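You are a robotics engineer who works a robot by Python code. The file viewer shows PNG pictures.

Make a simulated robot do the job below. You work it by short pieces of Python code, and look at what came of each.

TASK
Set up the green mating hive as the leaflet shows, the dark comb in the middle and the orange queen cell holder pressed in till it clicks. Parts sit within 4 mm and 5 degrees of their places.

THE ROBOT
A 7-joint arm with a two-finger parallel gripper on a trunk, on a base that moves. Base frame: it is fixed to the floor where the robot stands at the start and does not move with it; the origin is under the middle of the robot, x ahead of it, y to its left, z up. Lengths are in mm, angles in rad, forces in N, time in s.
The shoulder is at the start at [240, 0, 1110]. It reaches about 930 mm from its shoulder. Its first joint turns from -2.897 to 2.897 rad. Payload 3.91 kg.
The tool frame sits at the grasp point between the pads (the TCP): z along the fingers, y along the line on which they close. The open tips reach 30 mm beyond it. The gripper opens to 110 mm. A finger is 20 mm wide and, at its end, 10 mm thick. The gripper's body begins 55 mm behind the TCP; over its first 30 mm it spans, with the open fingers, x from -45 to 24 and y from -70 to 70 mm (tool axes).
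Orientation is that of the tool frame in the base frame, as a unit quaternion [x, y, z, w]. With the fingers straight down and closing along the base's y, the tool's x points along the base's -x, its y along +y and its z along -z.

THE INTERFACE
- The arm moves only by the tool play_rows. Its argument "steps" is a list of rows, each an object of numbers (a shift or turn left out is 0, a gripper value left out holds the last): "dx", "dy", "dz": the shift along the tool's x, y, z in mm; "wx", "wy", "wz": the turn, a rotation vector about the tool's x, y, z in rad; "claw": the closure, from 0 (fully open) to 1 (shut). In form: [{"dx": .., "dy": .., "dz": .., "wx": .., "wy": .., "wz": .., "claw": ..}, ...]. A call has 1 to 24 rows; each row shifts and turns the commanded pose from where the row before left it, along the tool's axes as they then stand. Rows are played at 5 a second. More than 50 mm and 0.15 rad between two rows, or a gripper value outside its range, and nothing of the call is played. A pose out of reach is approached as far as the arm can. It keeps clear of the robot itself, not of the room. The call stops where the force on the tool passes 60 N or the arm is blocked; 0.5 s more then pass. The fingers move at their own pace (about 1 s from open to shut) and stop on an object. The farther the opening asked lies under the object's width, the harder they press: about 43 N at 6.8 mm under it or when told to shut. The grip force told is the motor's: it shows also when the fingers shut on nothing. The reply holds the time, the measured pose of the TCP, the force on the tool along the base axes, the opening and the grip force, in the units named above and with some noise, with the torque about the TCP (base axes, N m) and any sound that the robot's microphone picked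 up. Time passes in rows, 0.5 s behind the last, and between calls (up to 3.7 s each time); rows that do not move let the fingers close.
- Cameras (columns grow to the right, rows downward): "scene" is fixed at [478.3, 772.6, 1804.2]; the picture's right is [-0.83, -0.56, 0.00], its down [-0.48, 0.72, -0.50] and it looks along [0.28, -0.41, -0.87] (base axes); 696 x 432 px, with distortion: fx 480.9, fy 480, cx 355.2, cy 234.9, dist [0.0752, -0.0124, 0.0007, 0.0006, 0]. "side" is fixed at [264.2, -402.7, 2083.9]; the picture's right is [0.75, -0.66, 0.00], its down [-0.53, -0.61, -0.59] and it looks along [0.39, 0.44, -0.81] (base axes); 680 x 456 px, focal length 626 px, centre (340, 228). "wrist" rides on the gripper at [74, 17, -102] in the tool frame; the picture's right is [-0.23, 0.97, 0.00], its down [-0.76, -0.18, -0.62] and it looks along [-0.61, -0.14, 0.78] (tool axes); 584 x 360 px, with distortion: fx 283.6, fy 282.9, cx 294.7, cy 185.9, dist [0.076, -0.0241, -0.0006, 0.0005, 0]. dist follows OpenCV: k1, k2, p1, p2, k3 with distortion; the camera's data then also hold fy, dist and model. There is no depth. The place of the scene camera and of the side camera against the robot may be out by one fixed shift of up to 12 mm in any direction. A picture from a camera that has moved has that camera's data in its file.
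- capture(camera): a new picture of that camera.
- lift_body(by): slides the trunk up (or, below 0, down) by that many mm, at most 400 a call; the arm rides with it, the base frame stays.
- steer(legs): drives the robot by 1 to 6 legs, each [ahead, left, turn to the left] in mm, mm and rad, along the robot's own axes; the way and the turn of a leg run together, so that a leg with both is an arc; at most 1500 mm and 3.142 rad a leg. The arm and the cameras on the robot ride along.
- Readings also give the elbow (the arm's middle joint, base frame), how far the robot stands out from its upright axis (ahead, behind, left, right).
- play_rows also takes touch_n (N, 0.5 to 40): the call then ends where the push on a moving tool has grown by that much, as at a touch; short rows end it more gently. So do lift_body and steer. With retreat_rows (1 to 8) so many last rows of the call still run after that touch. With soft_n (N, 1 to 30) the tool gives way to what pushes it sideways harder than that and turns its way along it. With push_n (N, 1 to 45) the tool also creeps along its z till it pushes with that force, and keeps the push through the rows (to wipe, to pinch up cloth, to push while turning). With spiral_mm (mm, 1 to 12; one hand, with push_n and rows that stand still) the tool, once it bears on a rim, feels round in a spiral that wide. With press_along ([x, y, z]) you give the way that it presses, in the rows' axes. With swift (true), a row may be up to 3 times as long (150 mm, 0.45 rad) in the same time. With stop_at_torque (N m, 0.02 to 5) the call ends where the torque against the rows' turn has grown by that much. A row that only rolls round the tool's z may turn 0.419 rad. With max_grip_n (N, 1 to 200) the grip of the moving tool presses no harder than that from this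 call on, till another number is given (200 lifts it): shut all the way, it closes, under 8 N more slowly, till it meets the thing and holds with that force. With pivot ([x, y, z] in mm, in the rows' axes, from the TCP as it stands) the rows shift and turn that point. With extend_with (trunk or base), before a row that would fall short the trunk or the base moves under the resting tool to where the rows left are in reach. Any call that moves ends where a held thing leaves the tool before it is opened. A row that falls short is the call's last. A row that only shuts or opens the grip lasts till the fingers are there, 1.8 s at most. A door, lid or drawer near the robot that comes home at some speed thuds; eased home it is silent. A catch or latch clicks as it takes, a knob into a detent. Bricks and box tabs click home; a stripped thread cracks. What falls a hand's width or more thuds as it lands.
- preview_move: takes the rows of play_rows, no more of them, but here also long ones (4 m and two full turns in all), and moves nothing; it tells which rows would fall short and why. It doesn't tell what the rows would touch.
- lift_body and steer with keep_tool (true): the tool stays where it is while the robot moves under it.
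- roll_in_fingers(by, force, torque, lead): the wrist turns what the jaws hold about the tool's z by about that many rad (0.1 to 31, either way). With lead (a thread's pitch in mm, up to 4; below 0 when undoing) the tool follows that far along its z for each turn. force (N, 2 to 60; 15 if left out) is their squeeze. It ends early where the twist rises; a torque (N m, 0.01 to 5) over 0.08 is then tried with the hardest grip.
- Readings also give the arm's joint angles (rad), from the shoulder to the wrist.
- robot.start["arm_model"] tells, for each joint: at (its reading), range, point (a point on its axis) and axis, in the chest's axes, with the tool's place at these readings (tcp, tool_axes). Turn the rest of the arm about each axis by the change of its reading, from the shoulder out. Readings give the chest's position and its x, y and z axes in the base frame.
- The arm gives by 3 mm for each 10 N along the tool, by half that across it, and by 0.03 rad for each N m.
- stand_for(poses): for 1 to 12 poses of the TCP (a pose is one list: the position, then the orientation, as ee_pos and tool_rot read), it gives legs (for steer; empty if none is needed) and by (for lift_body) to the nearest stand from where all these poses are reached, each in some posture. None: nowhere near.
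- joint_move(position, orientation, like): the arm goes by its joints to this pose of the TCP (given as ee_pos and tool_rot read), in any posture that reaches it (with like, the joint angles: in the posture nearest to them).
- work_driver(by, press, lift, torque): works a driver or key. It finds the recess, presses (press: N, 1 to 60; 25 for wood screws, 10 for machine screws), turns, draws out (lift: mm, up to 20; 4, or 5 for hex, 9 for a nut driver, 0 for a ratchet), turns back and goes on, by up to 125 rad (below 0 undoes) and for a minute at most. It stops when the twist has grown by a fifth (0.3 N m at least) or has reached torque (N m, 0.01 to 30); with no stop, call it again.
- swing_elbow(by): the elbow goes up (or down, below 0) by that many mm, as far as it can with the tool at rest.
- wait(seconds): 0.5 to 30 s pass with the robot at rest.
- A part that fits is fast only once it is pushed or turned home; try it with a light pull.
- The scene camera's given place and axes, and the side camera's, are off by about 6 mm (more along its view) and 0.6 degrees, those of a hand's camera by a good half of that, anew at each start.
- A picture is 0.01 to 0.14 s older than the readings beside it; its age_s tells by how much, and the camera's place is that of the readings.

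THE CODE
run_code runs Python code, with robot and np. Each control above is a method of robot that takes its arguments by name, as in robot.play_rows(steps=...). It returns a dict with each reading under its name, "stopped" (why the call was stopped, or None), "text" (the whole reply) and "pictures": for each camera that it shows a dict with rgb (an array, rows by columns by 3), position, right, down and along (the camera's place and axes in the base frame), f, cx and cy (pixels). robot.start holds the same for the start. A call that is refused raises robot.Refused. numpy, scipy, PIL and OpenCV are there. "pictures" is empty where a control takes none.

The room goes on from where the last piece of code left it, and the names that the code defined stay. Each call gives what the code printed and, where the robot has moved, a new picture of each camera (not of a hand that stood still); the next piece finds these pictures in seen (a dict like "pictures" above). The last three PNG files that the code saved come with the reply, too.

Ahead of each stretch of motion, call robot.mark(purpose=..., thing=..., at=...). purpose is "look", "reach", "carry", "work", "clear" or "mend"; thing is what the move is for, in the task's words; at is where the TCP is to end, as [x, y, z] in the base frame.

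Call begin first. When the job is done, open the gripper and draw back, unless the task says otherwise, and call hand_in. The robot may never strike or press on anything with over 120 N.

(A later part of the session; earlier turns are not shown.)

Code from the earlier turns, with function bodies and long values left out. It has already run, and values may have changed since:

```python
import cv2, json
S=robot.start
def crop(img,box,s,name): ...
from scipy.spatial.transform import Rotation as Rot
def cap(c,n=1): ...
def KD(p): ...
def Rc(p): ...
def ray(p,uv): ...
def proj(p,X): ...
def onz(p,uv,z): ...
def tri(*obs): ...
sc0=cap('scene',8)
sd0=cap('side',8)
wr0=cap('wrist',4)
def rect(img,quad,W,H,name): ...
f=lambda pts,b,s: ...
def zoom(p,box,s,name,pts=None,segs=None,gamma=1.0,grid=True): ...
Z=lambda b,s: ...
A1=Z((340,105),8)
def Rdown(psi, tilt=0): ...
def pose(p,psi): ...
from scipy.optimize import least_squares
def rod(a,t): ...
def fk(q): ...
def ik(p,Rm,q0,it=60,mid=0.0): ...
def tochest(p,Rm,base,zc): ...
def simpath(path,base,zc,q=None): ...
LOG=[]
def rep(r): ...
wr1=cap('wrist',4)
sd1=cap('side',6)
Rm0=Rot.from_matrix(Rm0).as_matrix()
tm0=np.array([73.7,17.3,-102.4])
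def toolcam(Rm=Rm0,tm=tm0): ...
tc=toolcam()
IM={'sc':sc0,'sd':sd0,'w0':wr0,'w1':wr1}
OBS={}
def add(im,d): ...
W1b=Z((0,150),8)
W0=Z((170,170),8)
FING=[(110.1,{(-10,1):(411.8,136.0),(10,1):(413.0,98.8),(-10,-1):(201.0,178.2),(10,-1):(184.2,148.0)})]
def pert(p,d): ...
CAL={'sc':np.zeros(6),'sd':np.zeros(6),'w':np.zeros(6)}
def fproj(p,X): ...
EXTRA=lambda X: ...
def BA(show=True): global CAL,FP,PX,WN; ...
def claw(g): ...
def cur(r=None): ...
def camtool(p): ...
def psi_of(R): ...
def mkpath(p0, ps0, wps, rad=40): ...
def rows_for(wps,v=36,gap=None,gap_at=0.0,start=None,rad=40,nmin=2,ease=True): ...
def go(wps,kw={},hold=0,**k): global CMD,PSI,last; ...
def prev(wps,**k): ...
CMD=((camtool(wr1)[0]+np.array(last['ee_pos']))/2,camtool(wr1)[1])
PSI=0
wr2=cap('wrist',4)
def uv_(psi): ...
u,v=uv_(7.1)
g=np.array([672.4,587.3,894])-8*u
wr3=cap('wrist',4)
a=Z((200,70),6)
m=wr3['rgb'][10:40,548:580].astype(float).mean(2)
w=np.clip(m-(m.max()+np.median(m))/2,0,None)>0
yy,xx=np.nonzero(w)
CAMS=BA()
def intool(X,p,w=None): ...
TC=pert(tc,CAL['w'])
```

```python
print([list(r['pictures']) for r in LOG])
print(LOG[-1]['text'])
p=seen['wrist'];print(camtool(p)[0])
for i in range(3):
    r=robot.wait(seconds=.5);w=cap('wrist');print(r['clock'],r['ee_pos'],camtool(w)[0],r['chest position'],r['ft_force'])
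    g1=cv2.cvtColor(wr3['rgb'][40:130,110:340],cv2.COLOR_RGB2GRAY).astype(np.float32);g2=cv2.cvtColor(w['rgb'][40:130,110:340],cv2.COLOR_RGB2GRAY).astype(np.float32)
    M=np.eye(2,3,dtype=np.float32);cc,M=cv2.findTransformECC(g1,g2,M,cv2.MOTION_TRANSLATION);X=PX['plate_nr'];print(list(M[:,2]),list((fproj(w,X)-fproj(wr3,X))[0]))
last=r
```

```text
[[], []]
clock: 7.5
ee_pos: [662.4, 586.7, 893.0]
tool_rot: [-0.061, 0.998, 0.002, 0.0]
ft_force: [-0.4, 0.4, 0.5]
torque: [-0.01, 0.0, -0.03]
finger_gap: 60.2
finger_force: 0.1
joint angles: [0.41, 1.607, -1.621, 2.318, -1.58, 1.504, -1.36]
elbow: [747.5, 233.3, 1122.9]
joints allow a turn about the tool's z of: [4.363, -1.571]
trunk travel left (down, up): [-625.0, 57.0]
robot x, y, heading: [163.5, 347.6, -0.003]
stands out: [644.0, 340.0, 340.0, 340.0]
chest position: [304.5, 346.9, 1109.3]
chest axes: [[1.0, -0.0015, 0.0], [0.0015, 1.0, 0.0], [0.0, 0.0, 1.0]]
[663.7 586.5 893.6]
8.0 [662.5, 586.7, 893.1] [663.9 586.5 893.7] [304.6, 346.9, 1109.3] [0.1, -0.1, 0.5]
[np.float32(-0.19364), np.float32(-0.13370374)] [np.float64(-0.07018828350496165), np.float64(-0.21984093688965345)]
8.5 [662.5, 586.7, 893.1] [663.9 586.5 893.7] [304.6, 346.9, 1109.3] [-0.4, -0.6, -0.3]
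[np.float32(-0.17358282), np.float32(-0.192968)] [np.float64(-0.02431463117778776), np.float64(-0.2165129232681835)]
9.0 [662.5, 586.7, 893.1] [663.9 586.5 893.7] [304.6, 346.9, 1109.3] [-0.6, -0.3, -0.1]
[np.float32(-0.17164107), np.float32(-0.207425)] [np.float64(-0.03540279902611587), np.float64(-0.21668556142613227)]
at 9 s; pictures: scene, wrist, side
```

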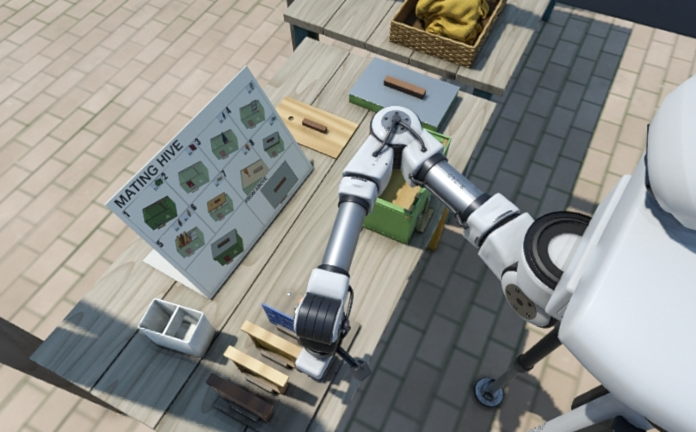

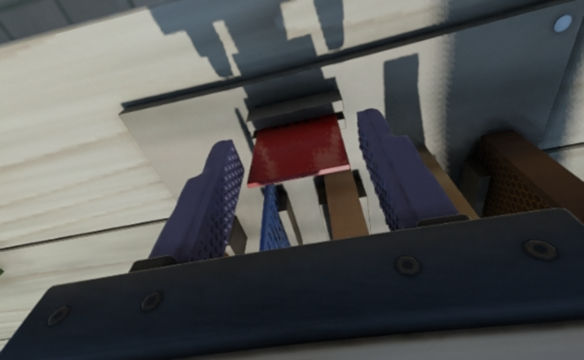

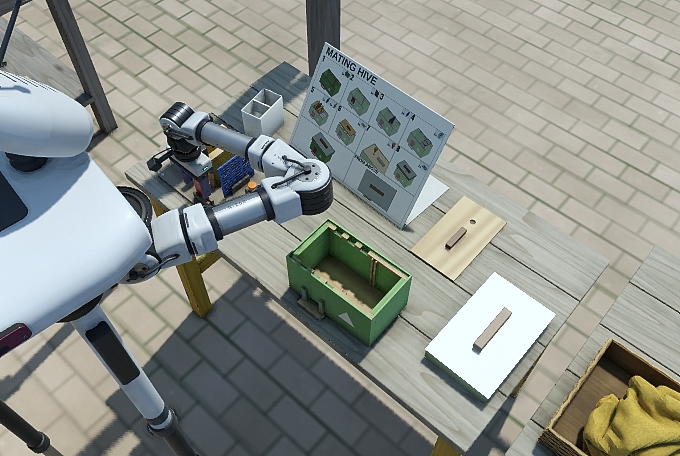

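```python
def fuse(w,r,cmd=None):
    t,R=camtool(w);pe,Re=cur(r)
    ts=[t,pe];Rs=[R,Re]
    if cmd is not None: ts.append(cmd[0]);Rs.append(cmd[1])
    t=np.mean(ts,0);R=Rot.concatenate(Rs).mean()
    q=dict(w);q['position']=t+R.apply(tm0);q['right'],q['down'],q['along']=Rm0@R.as_matrix().T;return q
IM['w0']=fuse(wr0,S);IM['w1']=fuse(wr1,{'ee_pos':[517.7,673.2,1182.6],'tool_rot':[0,1,0,0]})
IM['w2']=fuse(wr2,LOG[0]);IM['w3']=fuse(wr3,LOG[1])
import inspect
src_sg=None
def BA(show=True,sp=.8,sr=.0015):
    global CAL,PX,FP,WN,TC
    names=sorted({k for (i,k) in OBS if sum((j,k) in OBS for j in IM)>=2})
    ws=[i for i in IM if i[0]=='w']
    X0=np.array([tri(*[(IM[i],OBS[(i,k)]) for i in IM if (i,k) in OBS])[0] for k in names])
    idx={i:[n for n,k in enumerate(names) if (i,k) in OBS] for i in IM};uv={i:np.array([OBS[(i,names[n])] for n in idx[i]]) for i in IM}
    sg=np.r_[[5,5,8,.007,.007,.007]*2,[2.5,2.5,4,.004,.004,.004],[3,2,.5,.5],[sp,sp,sp,sr,sr,sr]*len(ws)]
    nc=len(sg)
    def un(x):
        c=x[:nc]*sg;cams={'sc':pert(sc0,c[:6]),'sd':pert(sd0,c[6:12])}
        for j,w in enumerate(ws):cams[w]=pert(IM[w],c[12:18]+c[22+6*j:28+6*j])
        return c,cams,x[nc:].reshape(-1,3)
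    def res(x,det=False):
        c,cams,X=un(x);out=[x[:nc]];D={}
        for i in IM:
            if len(idx[i]):
                e=fproj(cams[i],X[idx[i]])-uv[i];D[i]=e;out.append(e.ravel()/(.35 if i[0]!='w' else .4))
        t=pert(tc,c[12:18])
        for g,d in FING:
            Xf=np.array([[np.sign(a)*(10+c[20]),s*(g/2+c[18]),30+c[19]] for a,s in d])
            e=fproj(t,Xf)-np.array(list(d.values()));out.append(e.ravel()/.4);D['f%d'%g]=e
        out.append(np.array(EXTRA(dict(zip(names,X))),float))
        return D if det else np.concatenate(out)
    s=least_squares(res,np.r_[np.zeros(nc),X0.ravel()],loss='soft_l1',f_scale=2.5,x_scale='jac')
    c,cams,X=un(s.x);CAL={'sc':c[:6],'sd':c[6:12],'w':c[12:18]};FP=c[18:22];PX=dict(zip(names,X));WN={w:c[22+6*j:28+6*j] for j,w in enumerate(ws)}
    TC=pert(tc,CAL['w'])
    if show:
        np.set_printoptions(precision=4);print(CAL,FP);np.set_printoptions(precision=1)
        for w in ws:print(w,WN[w]*[1,1,1,1e3,1e3,1e3],end='; ')
        for i,e in res(s.x,True).items():
            bad=[(names[idx[i][n]],e[n].round(1).tolist()) for n in range(len(e)) if i in idx and np.linalg.norm(e[n])>1.0]
            print(i,'rms %.2f'%np.sqrt((e**2).mean()),bad,end='; ')
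        print()
    return cams
def EXTRA(X):
    o=[]
    def level(ks,s=.4):
        z=np.array([X[k][2] for k in ks if k in X]);o.extend((z-z.mean())/s)
    level(['hive_near_left','hive_far_left','hive_far_right','hive_near_right']);level(['red_l','red_r'],.2);level(['blue_n','blue_f'])
    level([k for k in X if k[0]=='c' and k[1] in '123']);level(['roof_fl','roof_fr','roof_nl','roof_nr']);level(['cov_fr','cov_nl','cov_nr'])
    level(['hive_near_left_bot','hive_far_left_bot','hive_near_right_bot','leaf_bl','leaf_br'],1.5)
    return o
CAMS=BA()
def truetool(cam):
    R=Rc(cam).T@Rc(TC);return cam['position']-R@TC['position'],Rot.from_matrix(R)
def intool(X,cam):
    t,R=truetool(cam);return R.inv().apply(np.array(X)-t)
print(PX['red_l'],PX['red_r'],intool([PX['red_l'],PX['red_r']],CAMS['w3']),truetool(CAMS['w3'])[0],truetool(CAMS['w2'])[0])
```

```text
{'sc': array([ 1.2663,  0.79  ,  8.6952,  0.    , -0.0053,  0.0013]), 'sd': array([ 1.3825, -2.0747, -0.0845,  0.0028, -0.003 ,  0.0005]), 'w': array([-1.0475, -0.2551,  5.7663, -0.0035, -0.0011, -0.0022])} [ 1.1425 -1.429  -0.2468 -0.    ]
w0 [ 0.  -0.3  0.1 -0.4 -0.1 -0.2]; w1 [-0.3 -0.1 -0.5 -0.2  0.5 -0. ]; w2 [ 0.2 -0.3  0.7  0.2  0.2  0.5]; w3 [ 0.   0.8 -0.3  0.1 -0.5 -0.4]; sc rms 0.23 [('plate_nr', [-0.0, -1.1]), ('red_l', [-0.1, 1.0])]; sd rms 0.18 []; w0 rms 0.25 []; w1 rms 0.26 [('c3_nl', [0.5, -1.1])]; w2 rms 0.15 []; w3 rms 0.11 []; f110 rms 0.29 []; f70 rms 0.41 []; f60 rms 0.32 []; 
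[669.2 610.8 882. ] [675.3 561.  882. ] [[ -8.6  23.2  12.1]
 [ -8.5 -27.   11.9]] [663.6 586.6 894.1] [655.1 587.6 949.7]
at 9 s; pictures: none, as the robot has not moved
```

```python
def raw(rows,**kw):
    global CMD,last,PSI
    r=robot.play_rows(steps=rows,**kw);last=r;LOG.append(r)
    p,R=CMD
    for w in rows:
        p=p+R.apply([w.get(k,0) for k in('dx','dy','dz')]);R=R*Rot.from_rotvec([w.get(k,0) for k in('wx','wy','wz')])
    CMD=(p,R);PSI=psi_of(R)+360*round((PSI-psi_of(R))/360)
    say(r);return r
def say(r):
    global CMD,PSI
    p,R=cur(r)
    print('stopped:',r['stopped'],'| aim',CMD[0].round(1),round(PSI,1),'| ee',p,'rot err',np.round((R*CMD[1].inv()).as_rotvec()*1e3,1))
    print('  F',r['ft_force'],'T',r['torque'],'gap',r['finger_gap'],r['finger_force'],'q',r['joint angles'],'t',r['clock'])
    for l in r['text'].split('\n'):
        if not l.startswith(('clock','ee_pos','tool_rot','ft_force','torque:','finger_','joint a','joints allow','elbow','trunk tr','robot x','stands','chest')):print('  >',l)
    if r['stopped']: CMD=(p,R);PSI=psi_of(R)+360*round((PSI-psi_of(R))/360)
def go(wps,kw={},hold=0,pre=[],**k):
    global CMD,PSI,last
    rows,end,ps=rows_for(wps,**k)
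    rows=pre+rows+[{'dx':0.0}]*hold
    n=len(rows);m=-(-n//24);sz=-(-n//m)
    for i in range(0,n,sz):
        r=robot.play_rows(steps=rows[i:i+sz],**kw);last=r;LOG.append(r)
        if r['stopped']:break
    CMD=end;PSI=ps;print(n,'rows',end=' ');say(r);return r
def shot(n=4): return fuse(cap('wrist',n),last)
raw([{'dx':-0.7,'dy':-1.8},{'claw':1.0}],max_grip_n=18)
wr4=shot()
zoom(wr4,(200,70,400,240),6,'a.png',gamma=.8)
```

```text
stopped: None | aim [665.4 584.6 894. ] 7.1 | ee [664.4 583.9 893.8] rot err [ 4.   0.2 -1.8]
  F [0.4, -0.3, 0.3] T [0.01, -0.01, 0.03] gap 49.1 15.5 q [0.417, 1.607, -1.621, 2.32, -1.58, 1.504, -1.365] t 10.4
at 10 s; pictures: scene, wrist, side, a.png
```

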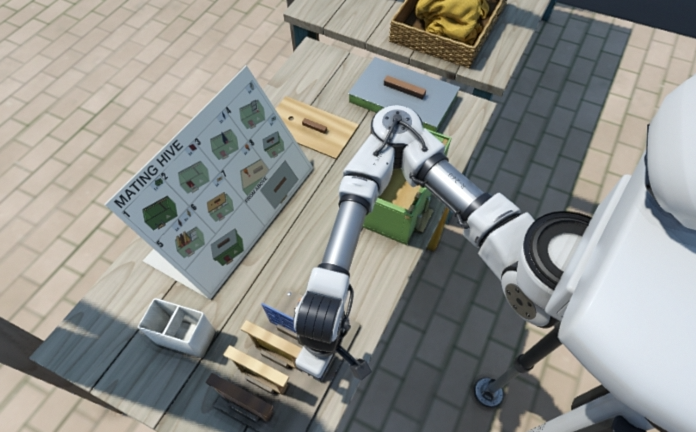

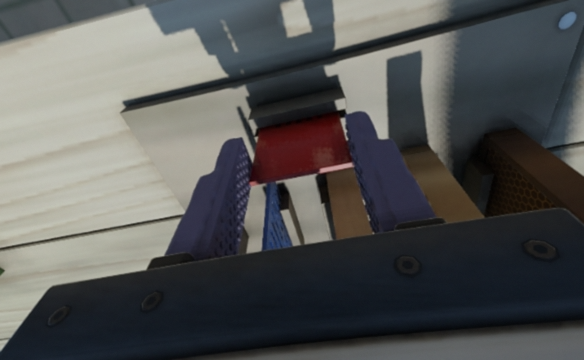

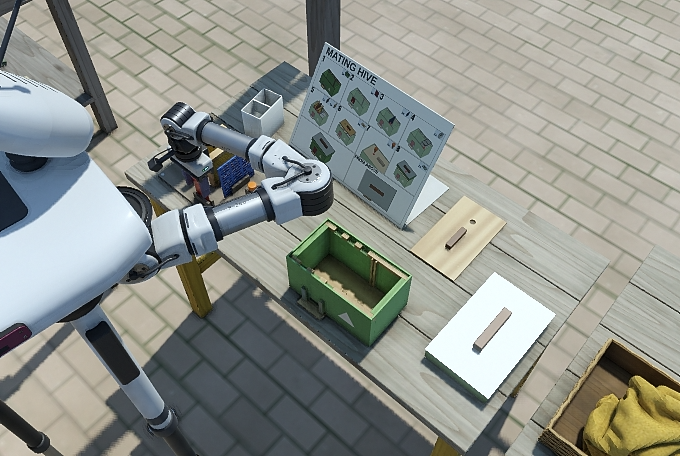

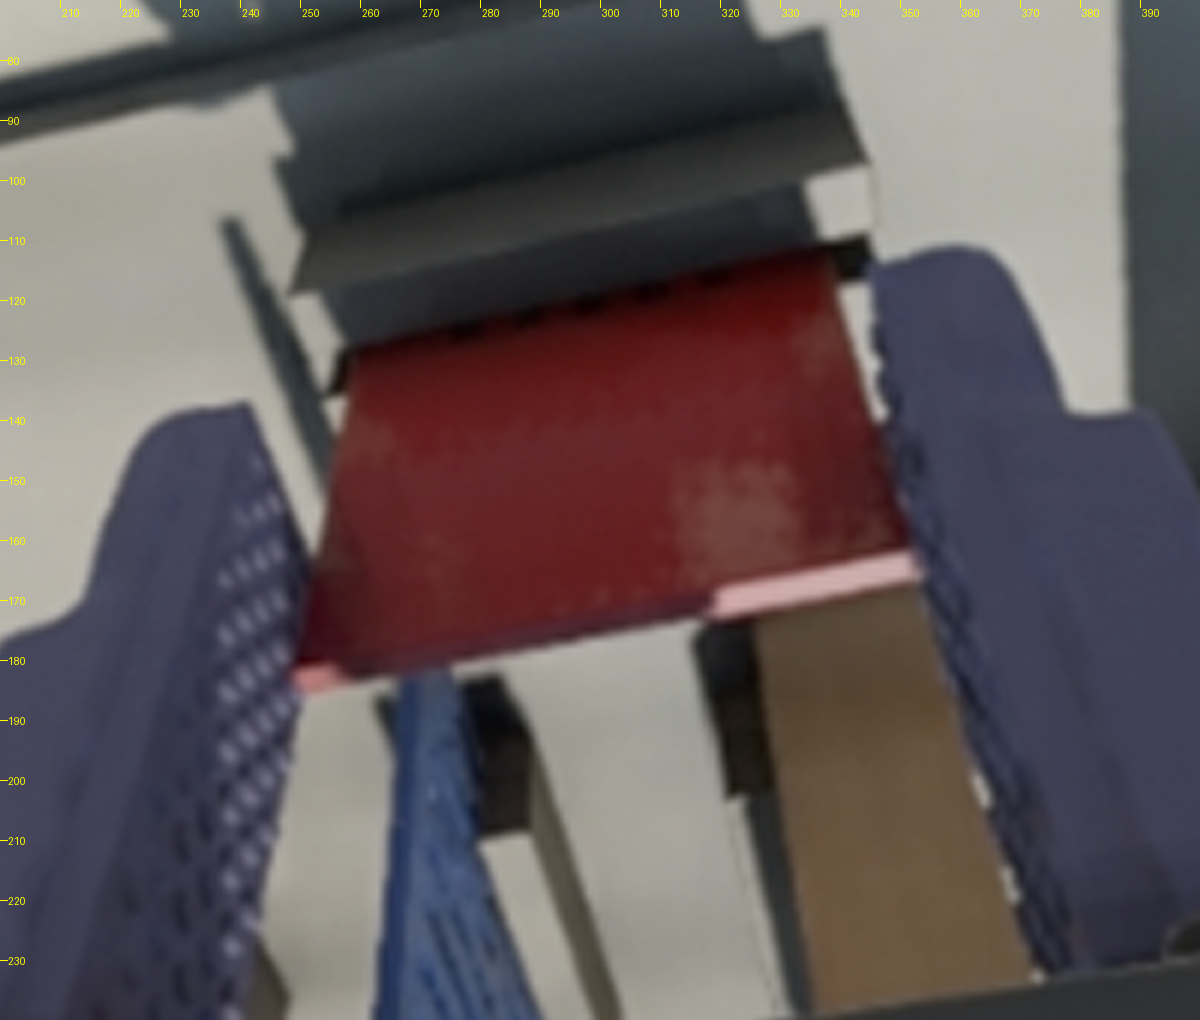

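```python
p0=CMD[0].copy()
wps=[(p0+[0,0,75],7.1,40),((668,300,1000),8.0,120),((672.3,162.4,985),8.35)]
prev(wps)
robot.mark(purpose='carry',thing='red entrance slide',at=[682,164,895])
go(wps)
wr5=shot();cm5=CMD
zoom(wr5,(40,20,460,260),3.4,'a.png',gamma=.7)
```

```text
16 every row is in reach
16 rows stopped: None | aim [672.3 162.4 985. ] 8.4 | ee [670.5 162.9 986.2] rot err [ 7.7  4.6 -3.5]
  F [-1.6, 3.1, 0.5] T [0.22, 0.07, -0.05] gap 49.1 15.4 q [1.785, 1.581, -1.321, 2.377, -1.372, 1.733, -2.676] t 14.1
at 14 s; pictures: scene, wrist, side, a.png
```

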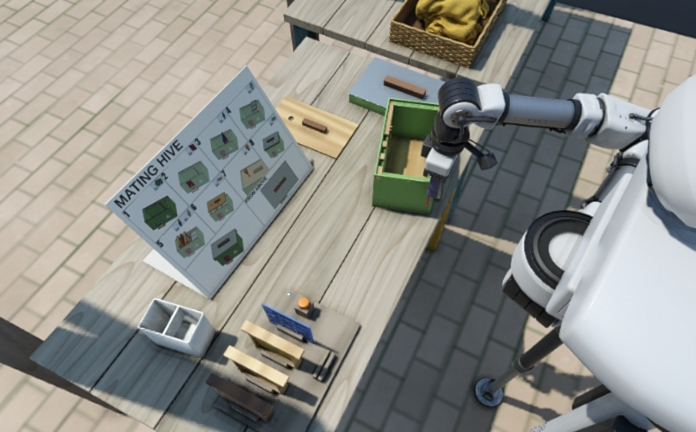

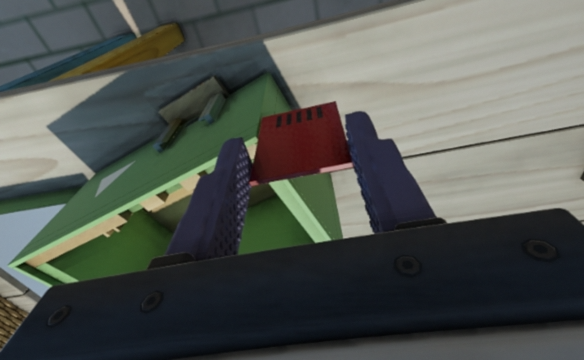

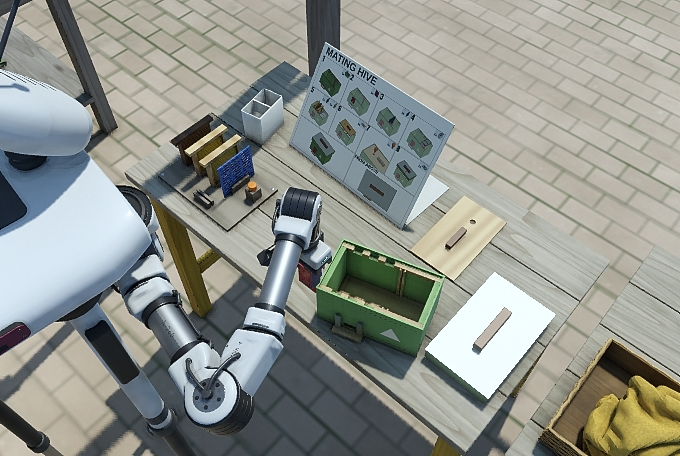

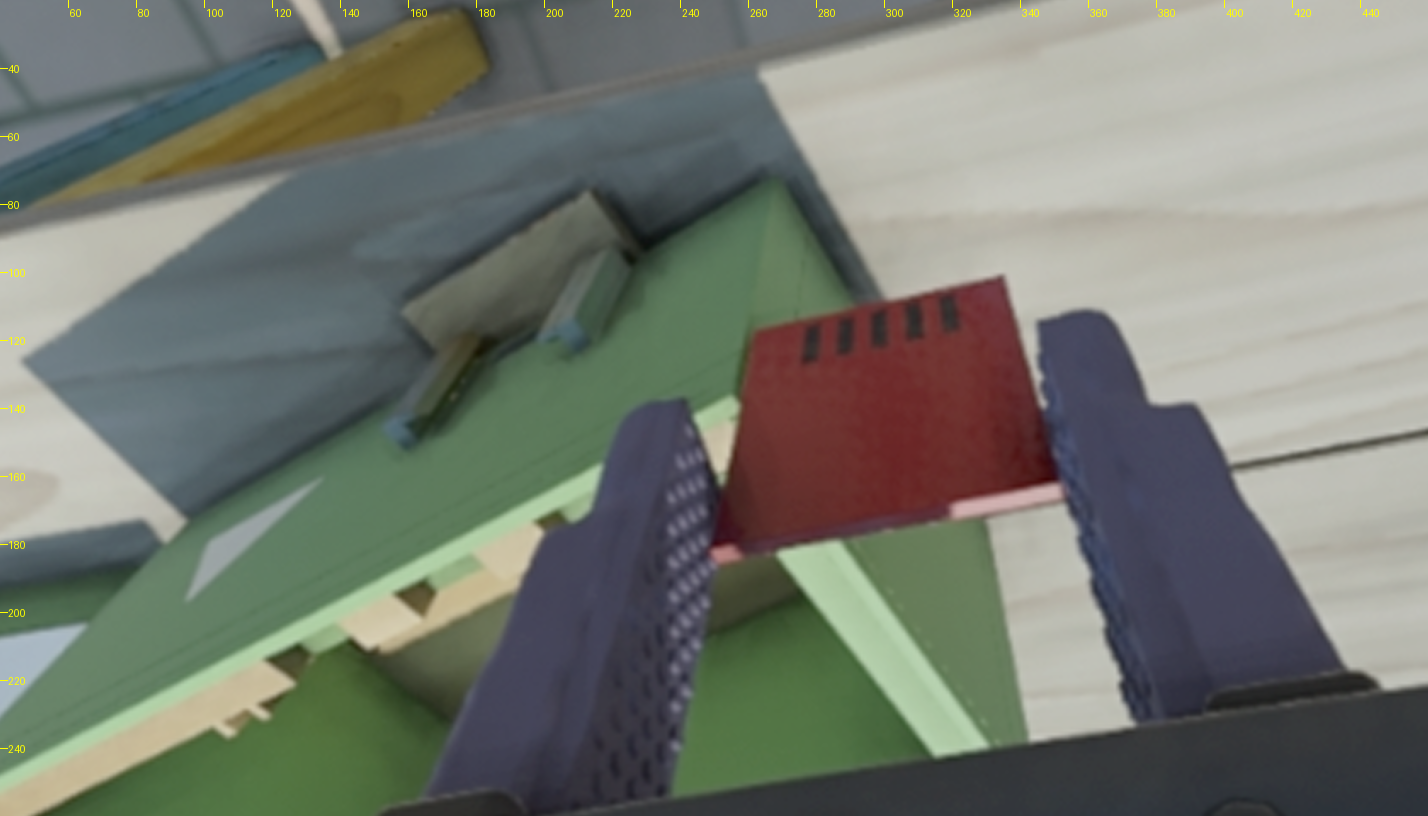

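```python
sc5=cap('scene',6);sd5=cap('side',6)
def cal(p,k): return pert(p,CAL[k])
zoom(sd5,(295,225,465,375),8,'a.png',gamma=.7)
zoom(sc5,(340,50,480,230),6,'b.png',gamma=.8)
zoom(wr5,(130,60,350,200),6,'c.png',gamma=.6)
d=np.abs(sd5['rgb'].astype(float)-sd1['rgb']).mean(2);print('roof diff',d[300:400,450:560].mean(),d[300:400,450:560].max())
```

```text
roof diff 0.40084848484848484 7.0
at 14 s; pictures: a.png, b.png, c.png
```

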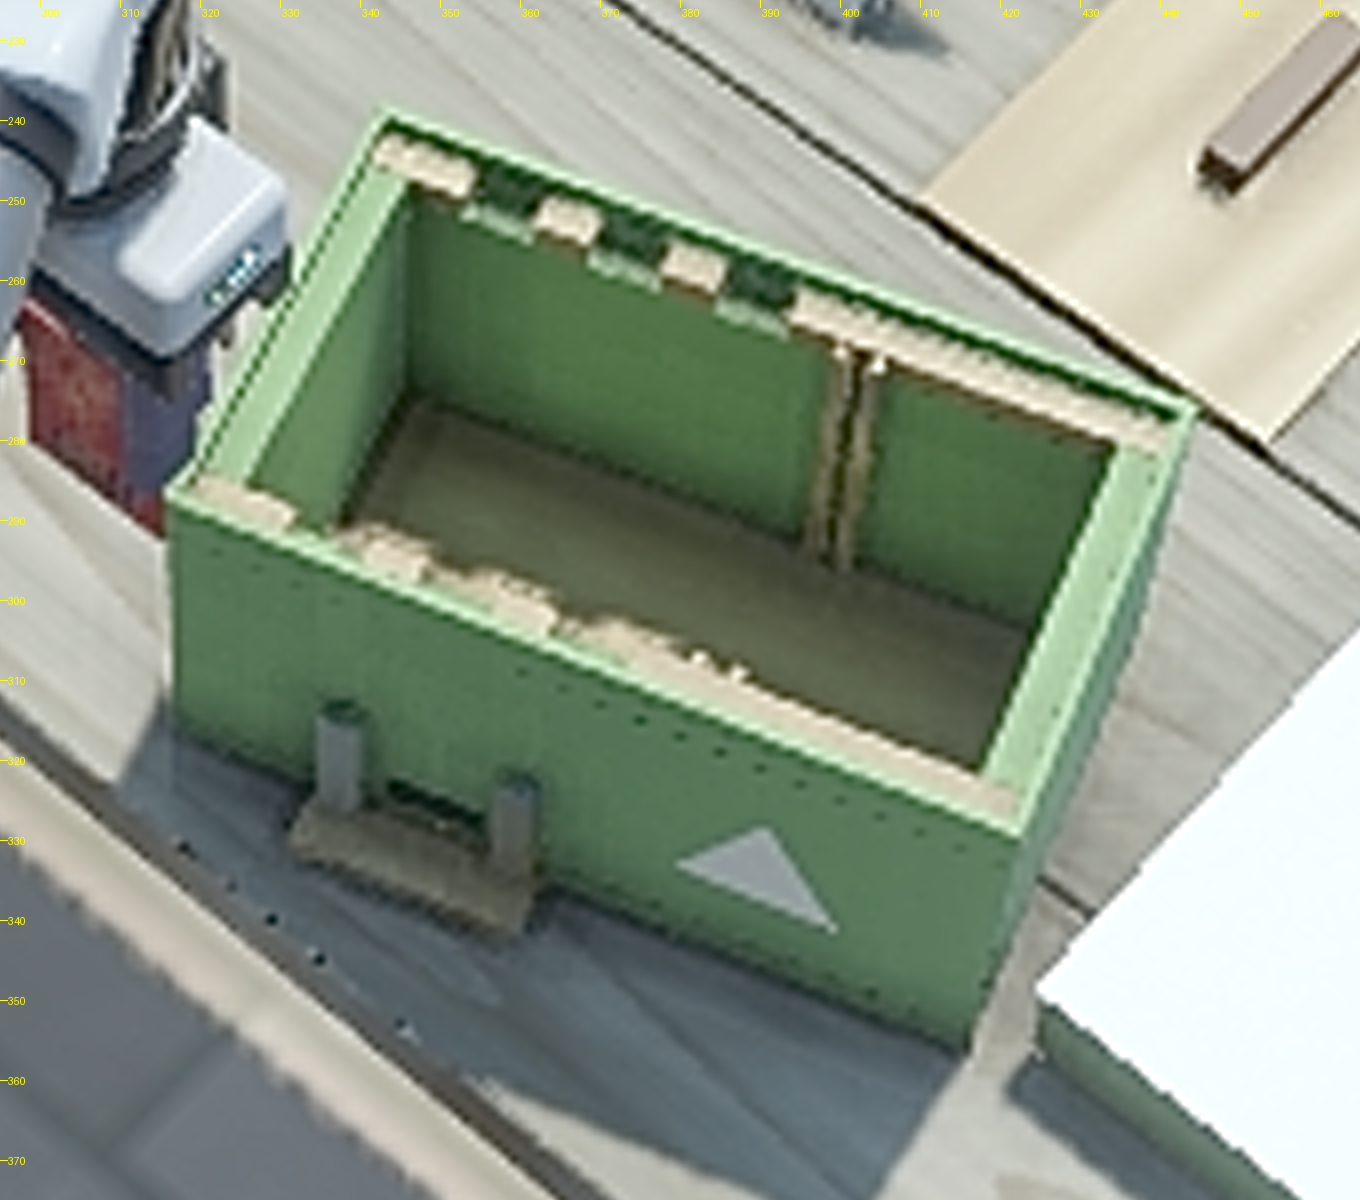

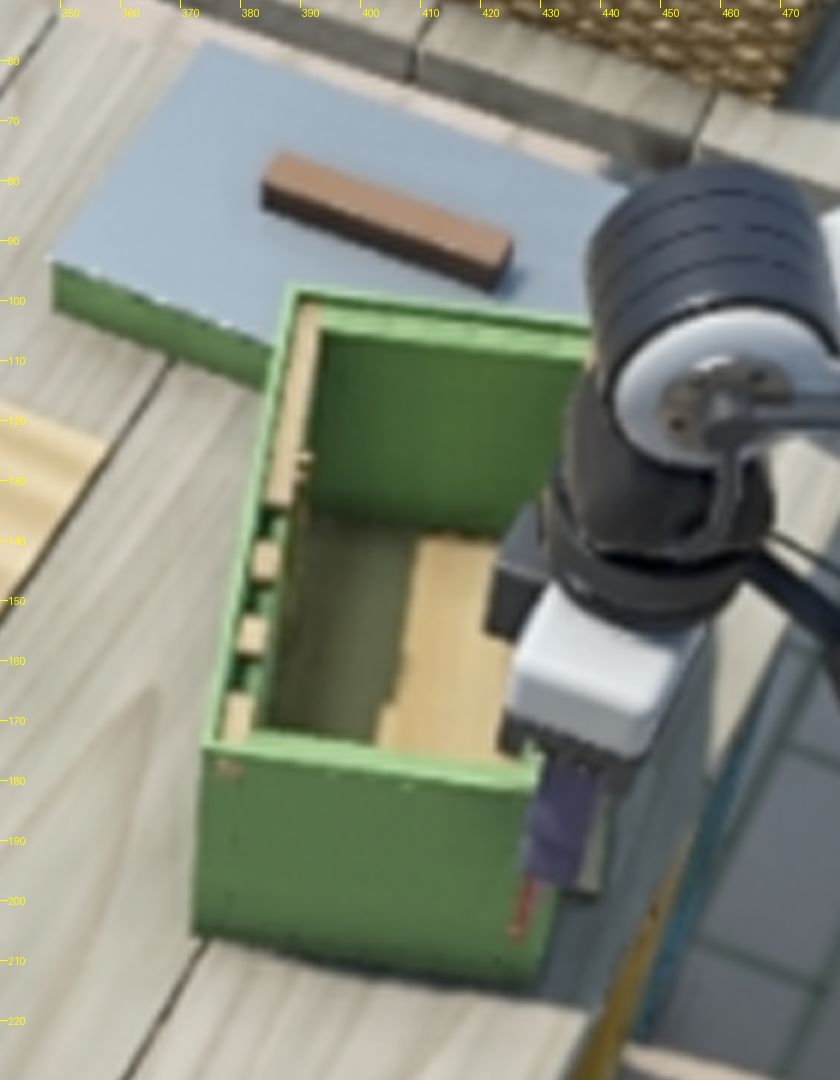

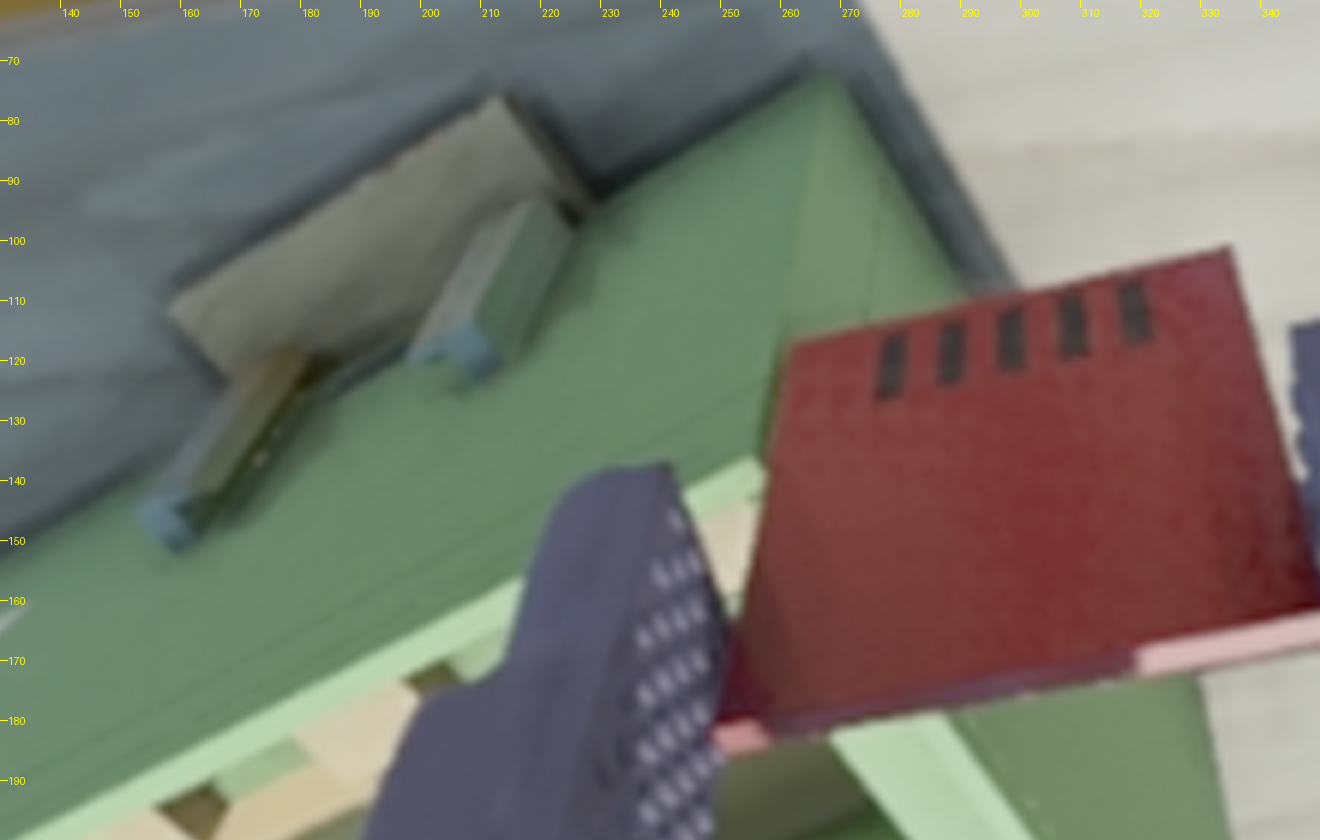

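```python
a=Z((295,225),8);b=Z((340,50),6);c=Z((130,60),6);d=Z((40,20),3.4)
HO={}
for (i,k),uv in OBS.items():
    if k.startswith(('hive','blk','nblk','groove','tri','board')): HO[('A',i,k)]=uv
def hadd(pose,i,D):
    for k,uv in D.items():HO[(pose,i,k)]=uv
hadd('B','sd',{'hive_far_left':a(382,107),'hive_far_right':a(1200,405),'hive_near_right':a(1018,838),'hive_near_left':a(163,494),'hive_near_right_bot':a(968,1052),'hive_near_left_bot':a(172,728),'blk1':a(567,216),'blk2':a(694,262),'groove1':a(841,351),'groove2':a(879,364),'ngroove1':a(700,657),'ngroove2':a(738,672),'tri_top':a(768,825),'tri_l':a(672,865),'tri_r':a(839,935),'board_l':a(289,838),'board_r':a(519,925)})
hadd('B','sc',{'hive_far_right':b(288,284),'hive_far_left':b(202,749),'hive_far_left_bot':b(193,933),'blk1':b(253,632),'blk2':b(266,556),'groove1':b(302,475),'groove2':b(306,458)})
hadd('B','w5',{'hive_near_left':c(751,455),'hive_near_left_bot':c(828,68),'board_l':c(503,93),'board_r':c(167,312),'tri_top':d(186,603),'tri_l':d(324,477),'tri_r':d(208,541),'hive_near_right_bot':d(188,517),'ngroove1':d(263,715),'ngroove2':d(227,731)})
HC={'sd':CAMS['sd'],'sc':CAMS['sc'],'w0':CAMS['w0'],'w1':CAMS['w1'],'w2':CAMS['w2'],'w5':cal(wr5,'w')}
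def H2W(h,X):
    return Rot.from_euler('z',h[3],degrees=True).apply(np.array(X,float))+h[:3]
def W2H(h,X):
    return Rot.from_euler('z',-h[3],degrees=True).apply(np.array(X,float)-h[:3])
HP={'A':np.array([768,136,931,8.35]),'B':np.array([750,20,931,-8.])}
def hfit(show=True):
    global HM,HP,HCf
    ks=sorted({k for _,_,k in HO});ps=sorted(HP);ws=[w for w in HC if w[0]=='w']
    X0=[]
    for k in ks:
        obs=[]
        for (p,i,kk),uv in HO.items():
            if kk==k:
                q=dict(HC[i]);h=HP[p];q['position']=W2H(h,q['position']);q['right'],q['down'],q['along']=Rot.from_euler('z',-h[3],degrees=True).apply(Rc(q));obs.append((q,uv))
        X0.append(tri(*obs)[0])
    sg=np.array([.8,.8,.8,.0015,.0015,.0015])
    def un(x):
        z=x[0];hp={p:np.r_[x[1+3*j:3+3*j],z,x[3+3*j]] for j,p in enumerate(ps)};o=1+3*len(ps)
        cams=dict(HC)
        for j,w in enumerate(ws):cams[w]=pert(HC[w],x[o+6*j:o+6*j+6]*sg)
        return hp,cams,dict(zip(ks,x[o+6*len(ws):].reshape(-1,3))),x[o:o+6*len(ws)]
    def res(x,det=False):
        hp,cams,X,n=un(x);E={key:(fproj(cams[key[1]],H2W(hp[key[0]],X[key[2]]))[0]-uv) for key,uv in HO.items()}
        if det:return E
        fl,fr,nl,nr=[X['hive_'+k] for k in('far_left','far_right','near_left','near_right')]
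        cons=np.r_[fl+nr,fr+nl,fl[0]-fr[0],fl[1]-nl[1],fl[2],fr[2],nl[2]]*10
        return np.r_[np.concatenate(list(E.values()))/.35,n,cons]
    s=least_squares(res,np.r_[931,np.concatenate([HP[p][[0,1,3]] for p in ps]),np.zeros(6*len(ws)),np.ravel(X0)],loss='soft_l1',f_scale=2.5,x_scale='jac')
    HP,HCf,HM,n=un(s.x)
    if show:
        np.set_printoptions(precision=2);print(HP);np.set_printoptions(precision=1);print(n.reshape(-1,6))
        print([(k,e.round(1).tolist()) for k,e in res(s.x,True).items() if np.linalg.norm(e)>.9])
        for k in HM:print(k,HM[k],end='; ')
hfit()
print()
for nm,uv in dict(Lout_front=(475,320),Lin_front=(408,358),Lin_back=(418,366),Lcorner=(452,352),Lwall_in=(472,383),Lwall_out=(500,366),Rout_front=(135,515),Rin_front=(181,487),Rwall_out=(172,553),Rwall_in=(195,540)).items():
    print(nm,W2H(HP['B'],onz(HCf['w5'],c(*uv),858)))
for nm,uv in dict(bl=(1232,243),br=(788,342)).items():
    o,dd=ray(TC,c(*uv));print(nm,[o+dd*(x-o[0])/dd[0] for x in(-6,-7,-8)])
```

```text
{'A': array([767.16, 135.28, 930.25,   8.22]), 'B': array([792.29,  58.75, 930.25,  24.38])}
[[-0.3  0.1  0.3 -0.1 -0.2 -0.3]
 [-0.4  0.2  0.  -0.2 -0.1  0.3]
 [-0.2 -0.1 -0.2 -0.   0.2 -0.1]
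 [ 0.8 -0.3  0.9 -0.   0.   0.3]]
[(('A', 'w0', 'hive_near_right_bot'), [0.6, -1.1])]
blk1 [60.1 59.5 -5.2]; blk2 [60.  21.3 -5. ]; board_l [ -93.3   75.6 -120.3]; board_r [ -92.7    5.8 -119.3]; groove1 [ 52.  -25.4  -8.2]; groove2 [ 52.4 -36.2  -8.8]; hive_far_left [ 70.6 120.7  -0. ]; hive_far_left_bot [  69.9  120.6 -127.6]; hive_far_right [  70.6 -120.7    0. ]; hive_near_left [-70.6 120.7  -0. ]; hive_near_left_bot [ -71.6  120.7 -124.7]; hive_near_right [ -70.6 -120.7   -0. ]; hive_near_right_bot [ -70.7 -121.  -129.2]; nblk1 [-59.1  58.9  -6.4]; nblk2 [-58.3  20.4  -7. ]; ngroove1 [-50.8 -25.6  -8.4]; ngroove2 [-51.4 -36.4  -7.9]; tri_l [-71.4 -30.9 -88.1]; tri_r [-71.5 -78.9 -88.3]; tri_top [-71.1 -55.1 -45.7]; 
Lout_front [-78.3  71.2 -72.3]
Lin_front [-78.4  59.4 -72.3]
Lin_back [-76.8  59.8 -72.3]
Lcorner [-76.2  65.3 -72.3]
Lwall_in [-71.2  64.6 -72.3]
Lwall_out [-71.3  69.7 -72.3]
Rout_front [-78.5   7.5 -72.3]
Rin_front [-78.7  16.8 -72.3]
Rwall_out [-71.2   7.2 -72.3]
Rwall_in [-71.2  11.9 -72.3]
bl [array([-6. , 25.2, 83.9]), array([-7. , 25.3, 86.3]), array([-8. , 25.4, 88.6])]
br [array([ -6. , -25.6,  84.4]), array([ -7. , -26.1,  86.8]), array([ -8. , -26.7,  89.2])]
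at 14 s; pictures: none, as the robot has not moved
```

```python
np.set_printoptions(precision=2)
hB=HP['B'];hA=HP['A']
gB=H2W(hB,[-81,38.7,0]);print(gB)
def xy(h,u,v,z): return np.r_[H2W(h,[u,v,0])[:2],z]
path=[('pre',xy(hB,-90,38.7,1030),24.4),('pre2',xy(hB,-81,38.7,950),24.4),('in',xy(hB,-81,38.7,893),24.4),('up',xy(hB,-95,50,990),24.4),('wall',xy(hB,0,113,935),24.4),('wallA',xy(hA,0,113,935),8.2),
('exc',(770,570,935),7),('ov',xy(hA,0,-31,1070),8),('in',xy(hA,0,-31,935),8),('fo',(950,696,1000),-72),('f',(950,696,915),-72),('fo',(930,680,1060),-72),('ho',xy(hA,0,-75,1060),-82),('h',xy(hA,0,-75,915),-82),('dark',(750,738,930),7),('hv',xy(hA,0,78,1060),8),('hv',xy(hA,0,78,935),8),
('co',(1075,75,950),-160),('c',(1075,75,845),-173),('hv',(768,136,1000),-82),('or',(777,513,880),-82),('hole',(757,208,960),-82),('roof',(933,-156,870),-173),('ro',(933,-156,1030),-173),('hv',(768,136,1000),-82)]
simpath(path,(220,230,0),1110,np.array(last['joint angles']))
```

```text
[702.53  60.56 930.25]
pre      [ 1.84  1.62 -1.16  2.43 -1.22  1.79 -2.93] err 0/0 [ 395. -124. 1143.]
pre2     [ 1.84  1.51 -1.39  2.48 -1.46  1.73 -2.92] err 0/0 [ 399. -126. 1094.]
in       [ 1.86  1.54 -1.6   2.49 -1.62  1.58 -2.93] err 0/0 [ 392. -125. 1097.]
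up       [ 1.87  1.56 -1.26  2.51 -1.32  1.76 -2.91] err 0/0 [ 386. -124. 1118.]
wall     [ 1.48  1.55 -1.46  2.5  -1.49  1.65 -2.55] err 0/0 [ 528. -125. 1108.]
wallA    [ 1.19  1.59 -1.47  2.5  -1.48  1.62 -1.97] err 0/0 [ 625.  -92. 1120.]
exc      [ 0.15  1.64 -1.54  1.95 -1.49  1.57 -1.46] err 0/0 [ 820.  212. 1137.]
ov       [ 1.57  1.81 -1.17  2.25 -1.13  1.71 -2.52] err 0/0 [ 493. -116. 1209.]
in       [ 1.57  1.66 -1.51  2.37 -1.46  1.54 -2.48] err 0/0 [ 495. -128. 1146.]
fo       [-0.33  1.79 -1.71  0.87 -1.31  1.61 -0.7 ] err 0/0 [ 783.  376. 1183.]
f        [-0.31  1.68 -1.76  0.92 -1.37  1.49 -0.67] err 0/0 [ 791.  372. 1143.]
fo       [-0.26  1.87 -1.64  0.98 -1.28  1.68 -0.64] err 0/0 [ 784.  353. 1215.]
ho       [ 1.63  1.79 -1.22  2.19 -1.18  1.71 -1.09] err 0/0 [ 471. -120. 1201.]
h        [ 1.64  1.63 -1.57  2.29 -1.52  1.53 -1.05] err 0/0 [ 471. -131. 1132.]
dark     [-0.33  1.64 -1.58  1.45 -1.5   1.57 -1.49] err 0/0 [ 789.  378. 1134.]
hv       [ 1.3   1.78 -1.13  2.38 -1.11  1.71 -2.13] err 0/0 [ 583.  -98. 1198.]
hv       [ 1.31  1.64 -1.49  2.49 -1.46  1.56 -2.1 ] err 0/0 [ 587. -107. 1139.]
co       [ 0.84  1.71 -1.65  1.19 -1.41  1.55 -0.01] err 0/0 [ 724.  -12. 1158.]
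c        [ 0.83  1.58 -1.75  1.18 -1.49  1.4   0.22] err 0/0 [ 729.  -12. 1107.]
hv       [ 1.52  1.78 -1.34  2.37 -1.26  1.57 -0.84] err 0/0 [ 511. -118. 1193.]
or       [ 0.29  1.75 -1.75  2.08 -1.5   1.33  0.06] err 0/0 [ 811.  163. 1168.]
hole     [ 1.35  1.84 -1.47  2.47 -1.32  1.42 -0.59] err 0/0 [ 571.  -99. 1210.]
roof     [ 1.33  1.67 -1.8   1.32 -1.41  1.38 -0.15] err 0/0 [ 580. -110. 1139.]
ro       [ 1.33  1.87 -1.63  1.26 -1.27  1.6  -0.19] err 0/0 [ 577.  -96. 1213.]
hv       [ 1.53  1.81 -1.35  2.37 -1.25  1.55 -0.85] err 0/0 [ 509. -116. 1203.]
at 14 s; pictures: none, as the robot has not moved
```

```python
robot.mark(purpose='mend',thing='red entrance slide',at=[686,54,1030])
go([((655,174,995),10,15),((640,180,1030),16)],v=25)
b0=np.array(last['robot x, y, heading'])
r=robot.steer(legs=[[46.5,-125.5,0]]);last=r;LOG.append(r);print(r['text'])
w=cap('wrist',4);wr6=fuse(w,r);CMD=camtool(wr6);PSI=psi_of(CMD[1]);print(camtool(w)[0],CMD[0],PSI)
zoom(wr6,(40,20,460,260),3.4,'a.png',gamma=.7)
```

```text
4 rows stopped: None | aim [ 640.  180. 1030.] 16.0 | ee [ 638.5  180.9 1030.1] rot err [ 1.7  2.3 -2.2]
  F [-0.8, -1.1, 0.3] T [-0.03, 0.02, -0.03] gap 49.1 15.6 q [1.824, 1.616, -1.155, 2.445, -1.215, 1.798, -2.749] t 15.3
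clock: 16.8
ee_pos: [685.4, 51.1, 1031.2]
tool_rot: [-0.137, 0.991, 0.002, 0.0]
ft_force: [-0.2, -0.3, -0.1]
torque: [0.02, 0.02, 0.0]
finger_gap: 49.1
finger_force: 15.5
joint angles: [1.822, 1.616, -1.155, 2.443, -1.215, 1.798, -2.749]
elbow: [391.4, -138.0, 1144.2]
trunk travel left (down, up): [-628.0, 55.0]
robot x, y, heading: [206.7, 215.5, -0.003]
stands out: [526.0, 340.0, 340.0, 428.0]
chest position: [351.8, 216.7, 1112.9]
chest axes: [[1.0, -0.0015, -0.0003], [0.0015, 1.0, 0.0012], [0.0003, -0.0012, 1.0]]
[ 686.35   51.77 1030.08] [ 685.87   51.44 1030.64] 15.822360398749936
at 17 s; pictures: scene, wrist, side, a.png
```

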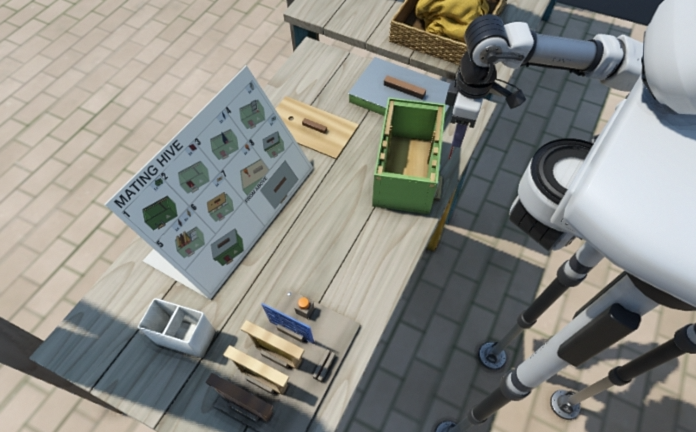

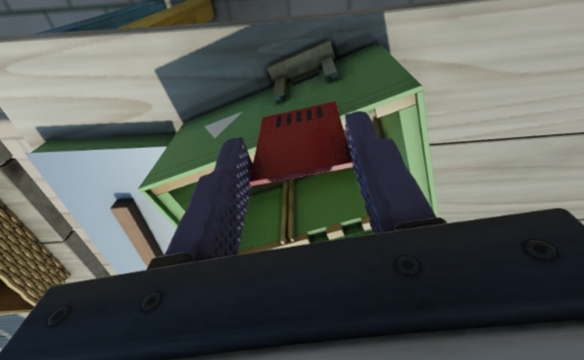

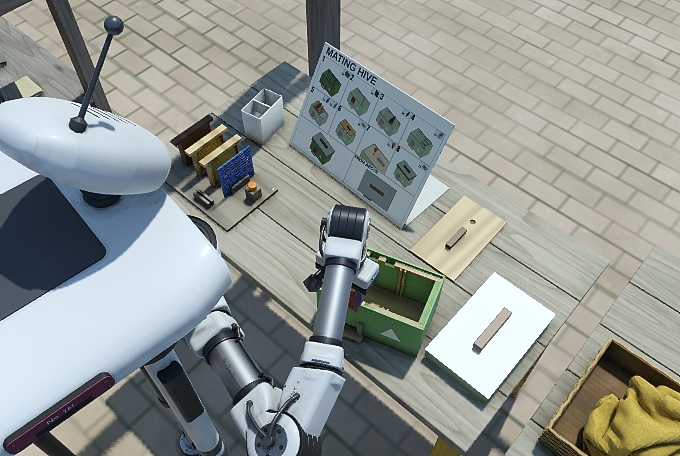

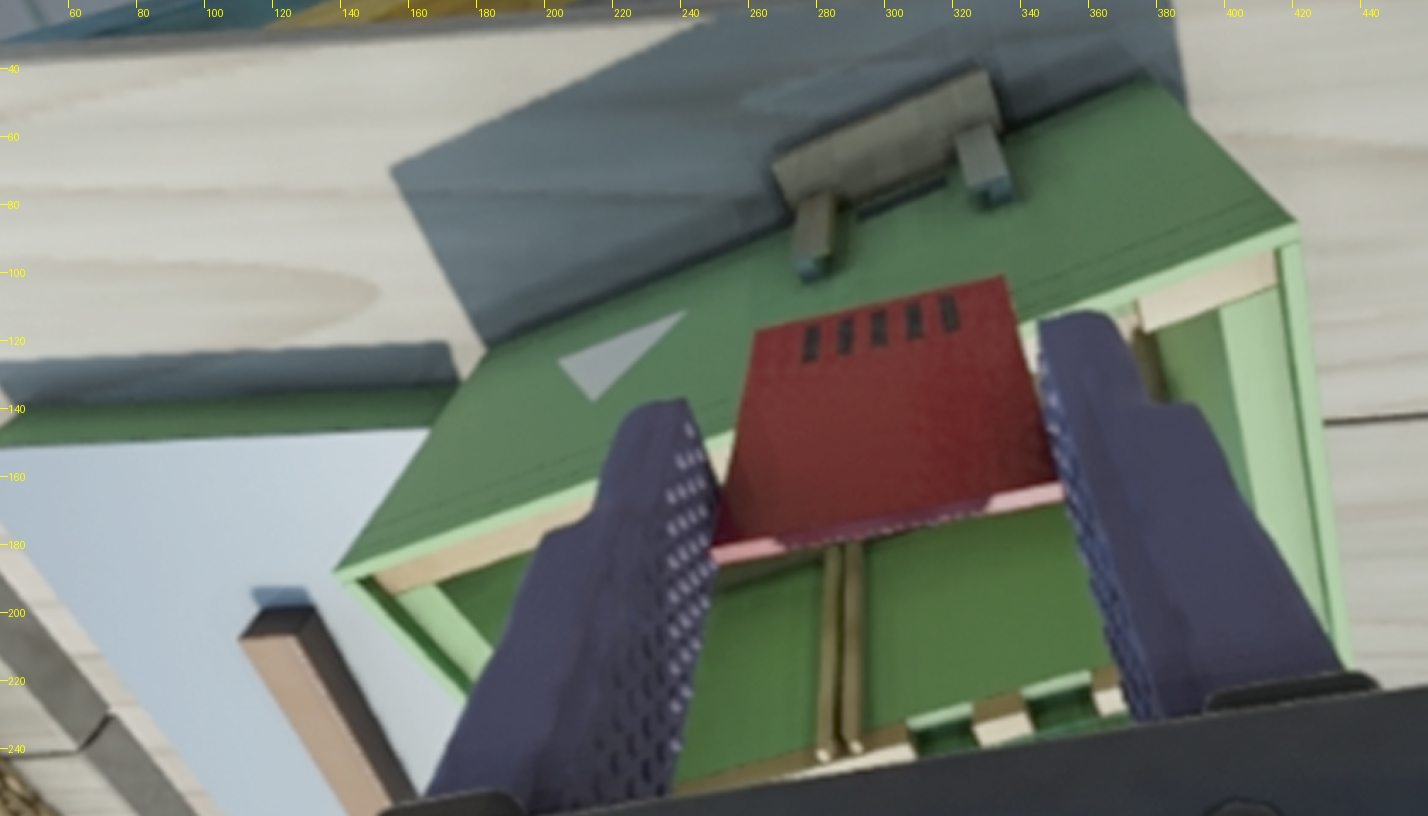

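```python
zoom(wr6,(255,30,350,115),14,'a.png',gamma=.6)
zoom(wr5,(145,68,240,160),14,'b.png',gamma=.6)
zoom(wr6,(265,170,385,255),11,'c.png',gamma=.8)
```

```text
at 17 s; pictures: a.png, b.png, c.png
```

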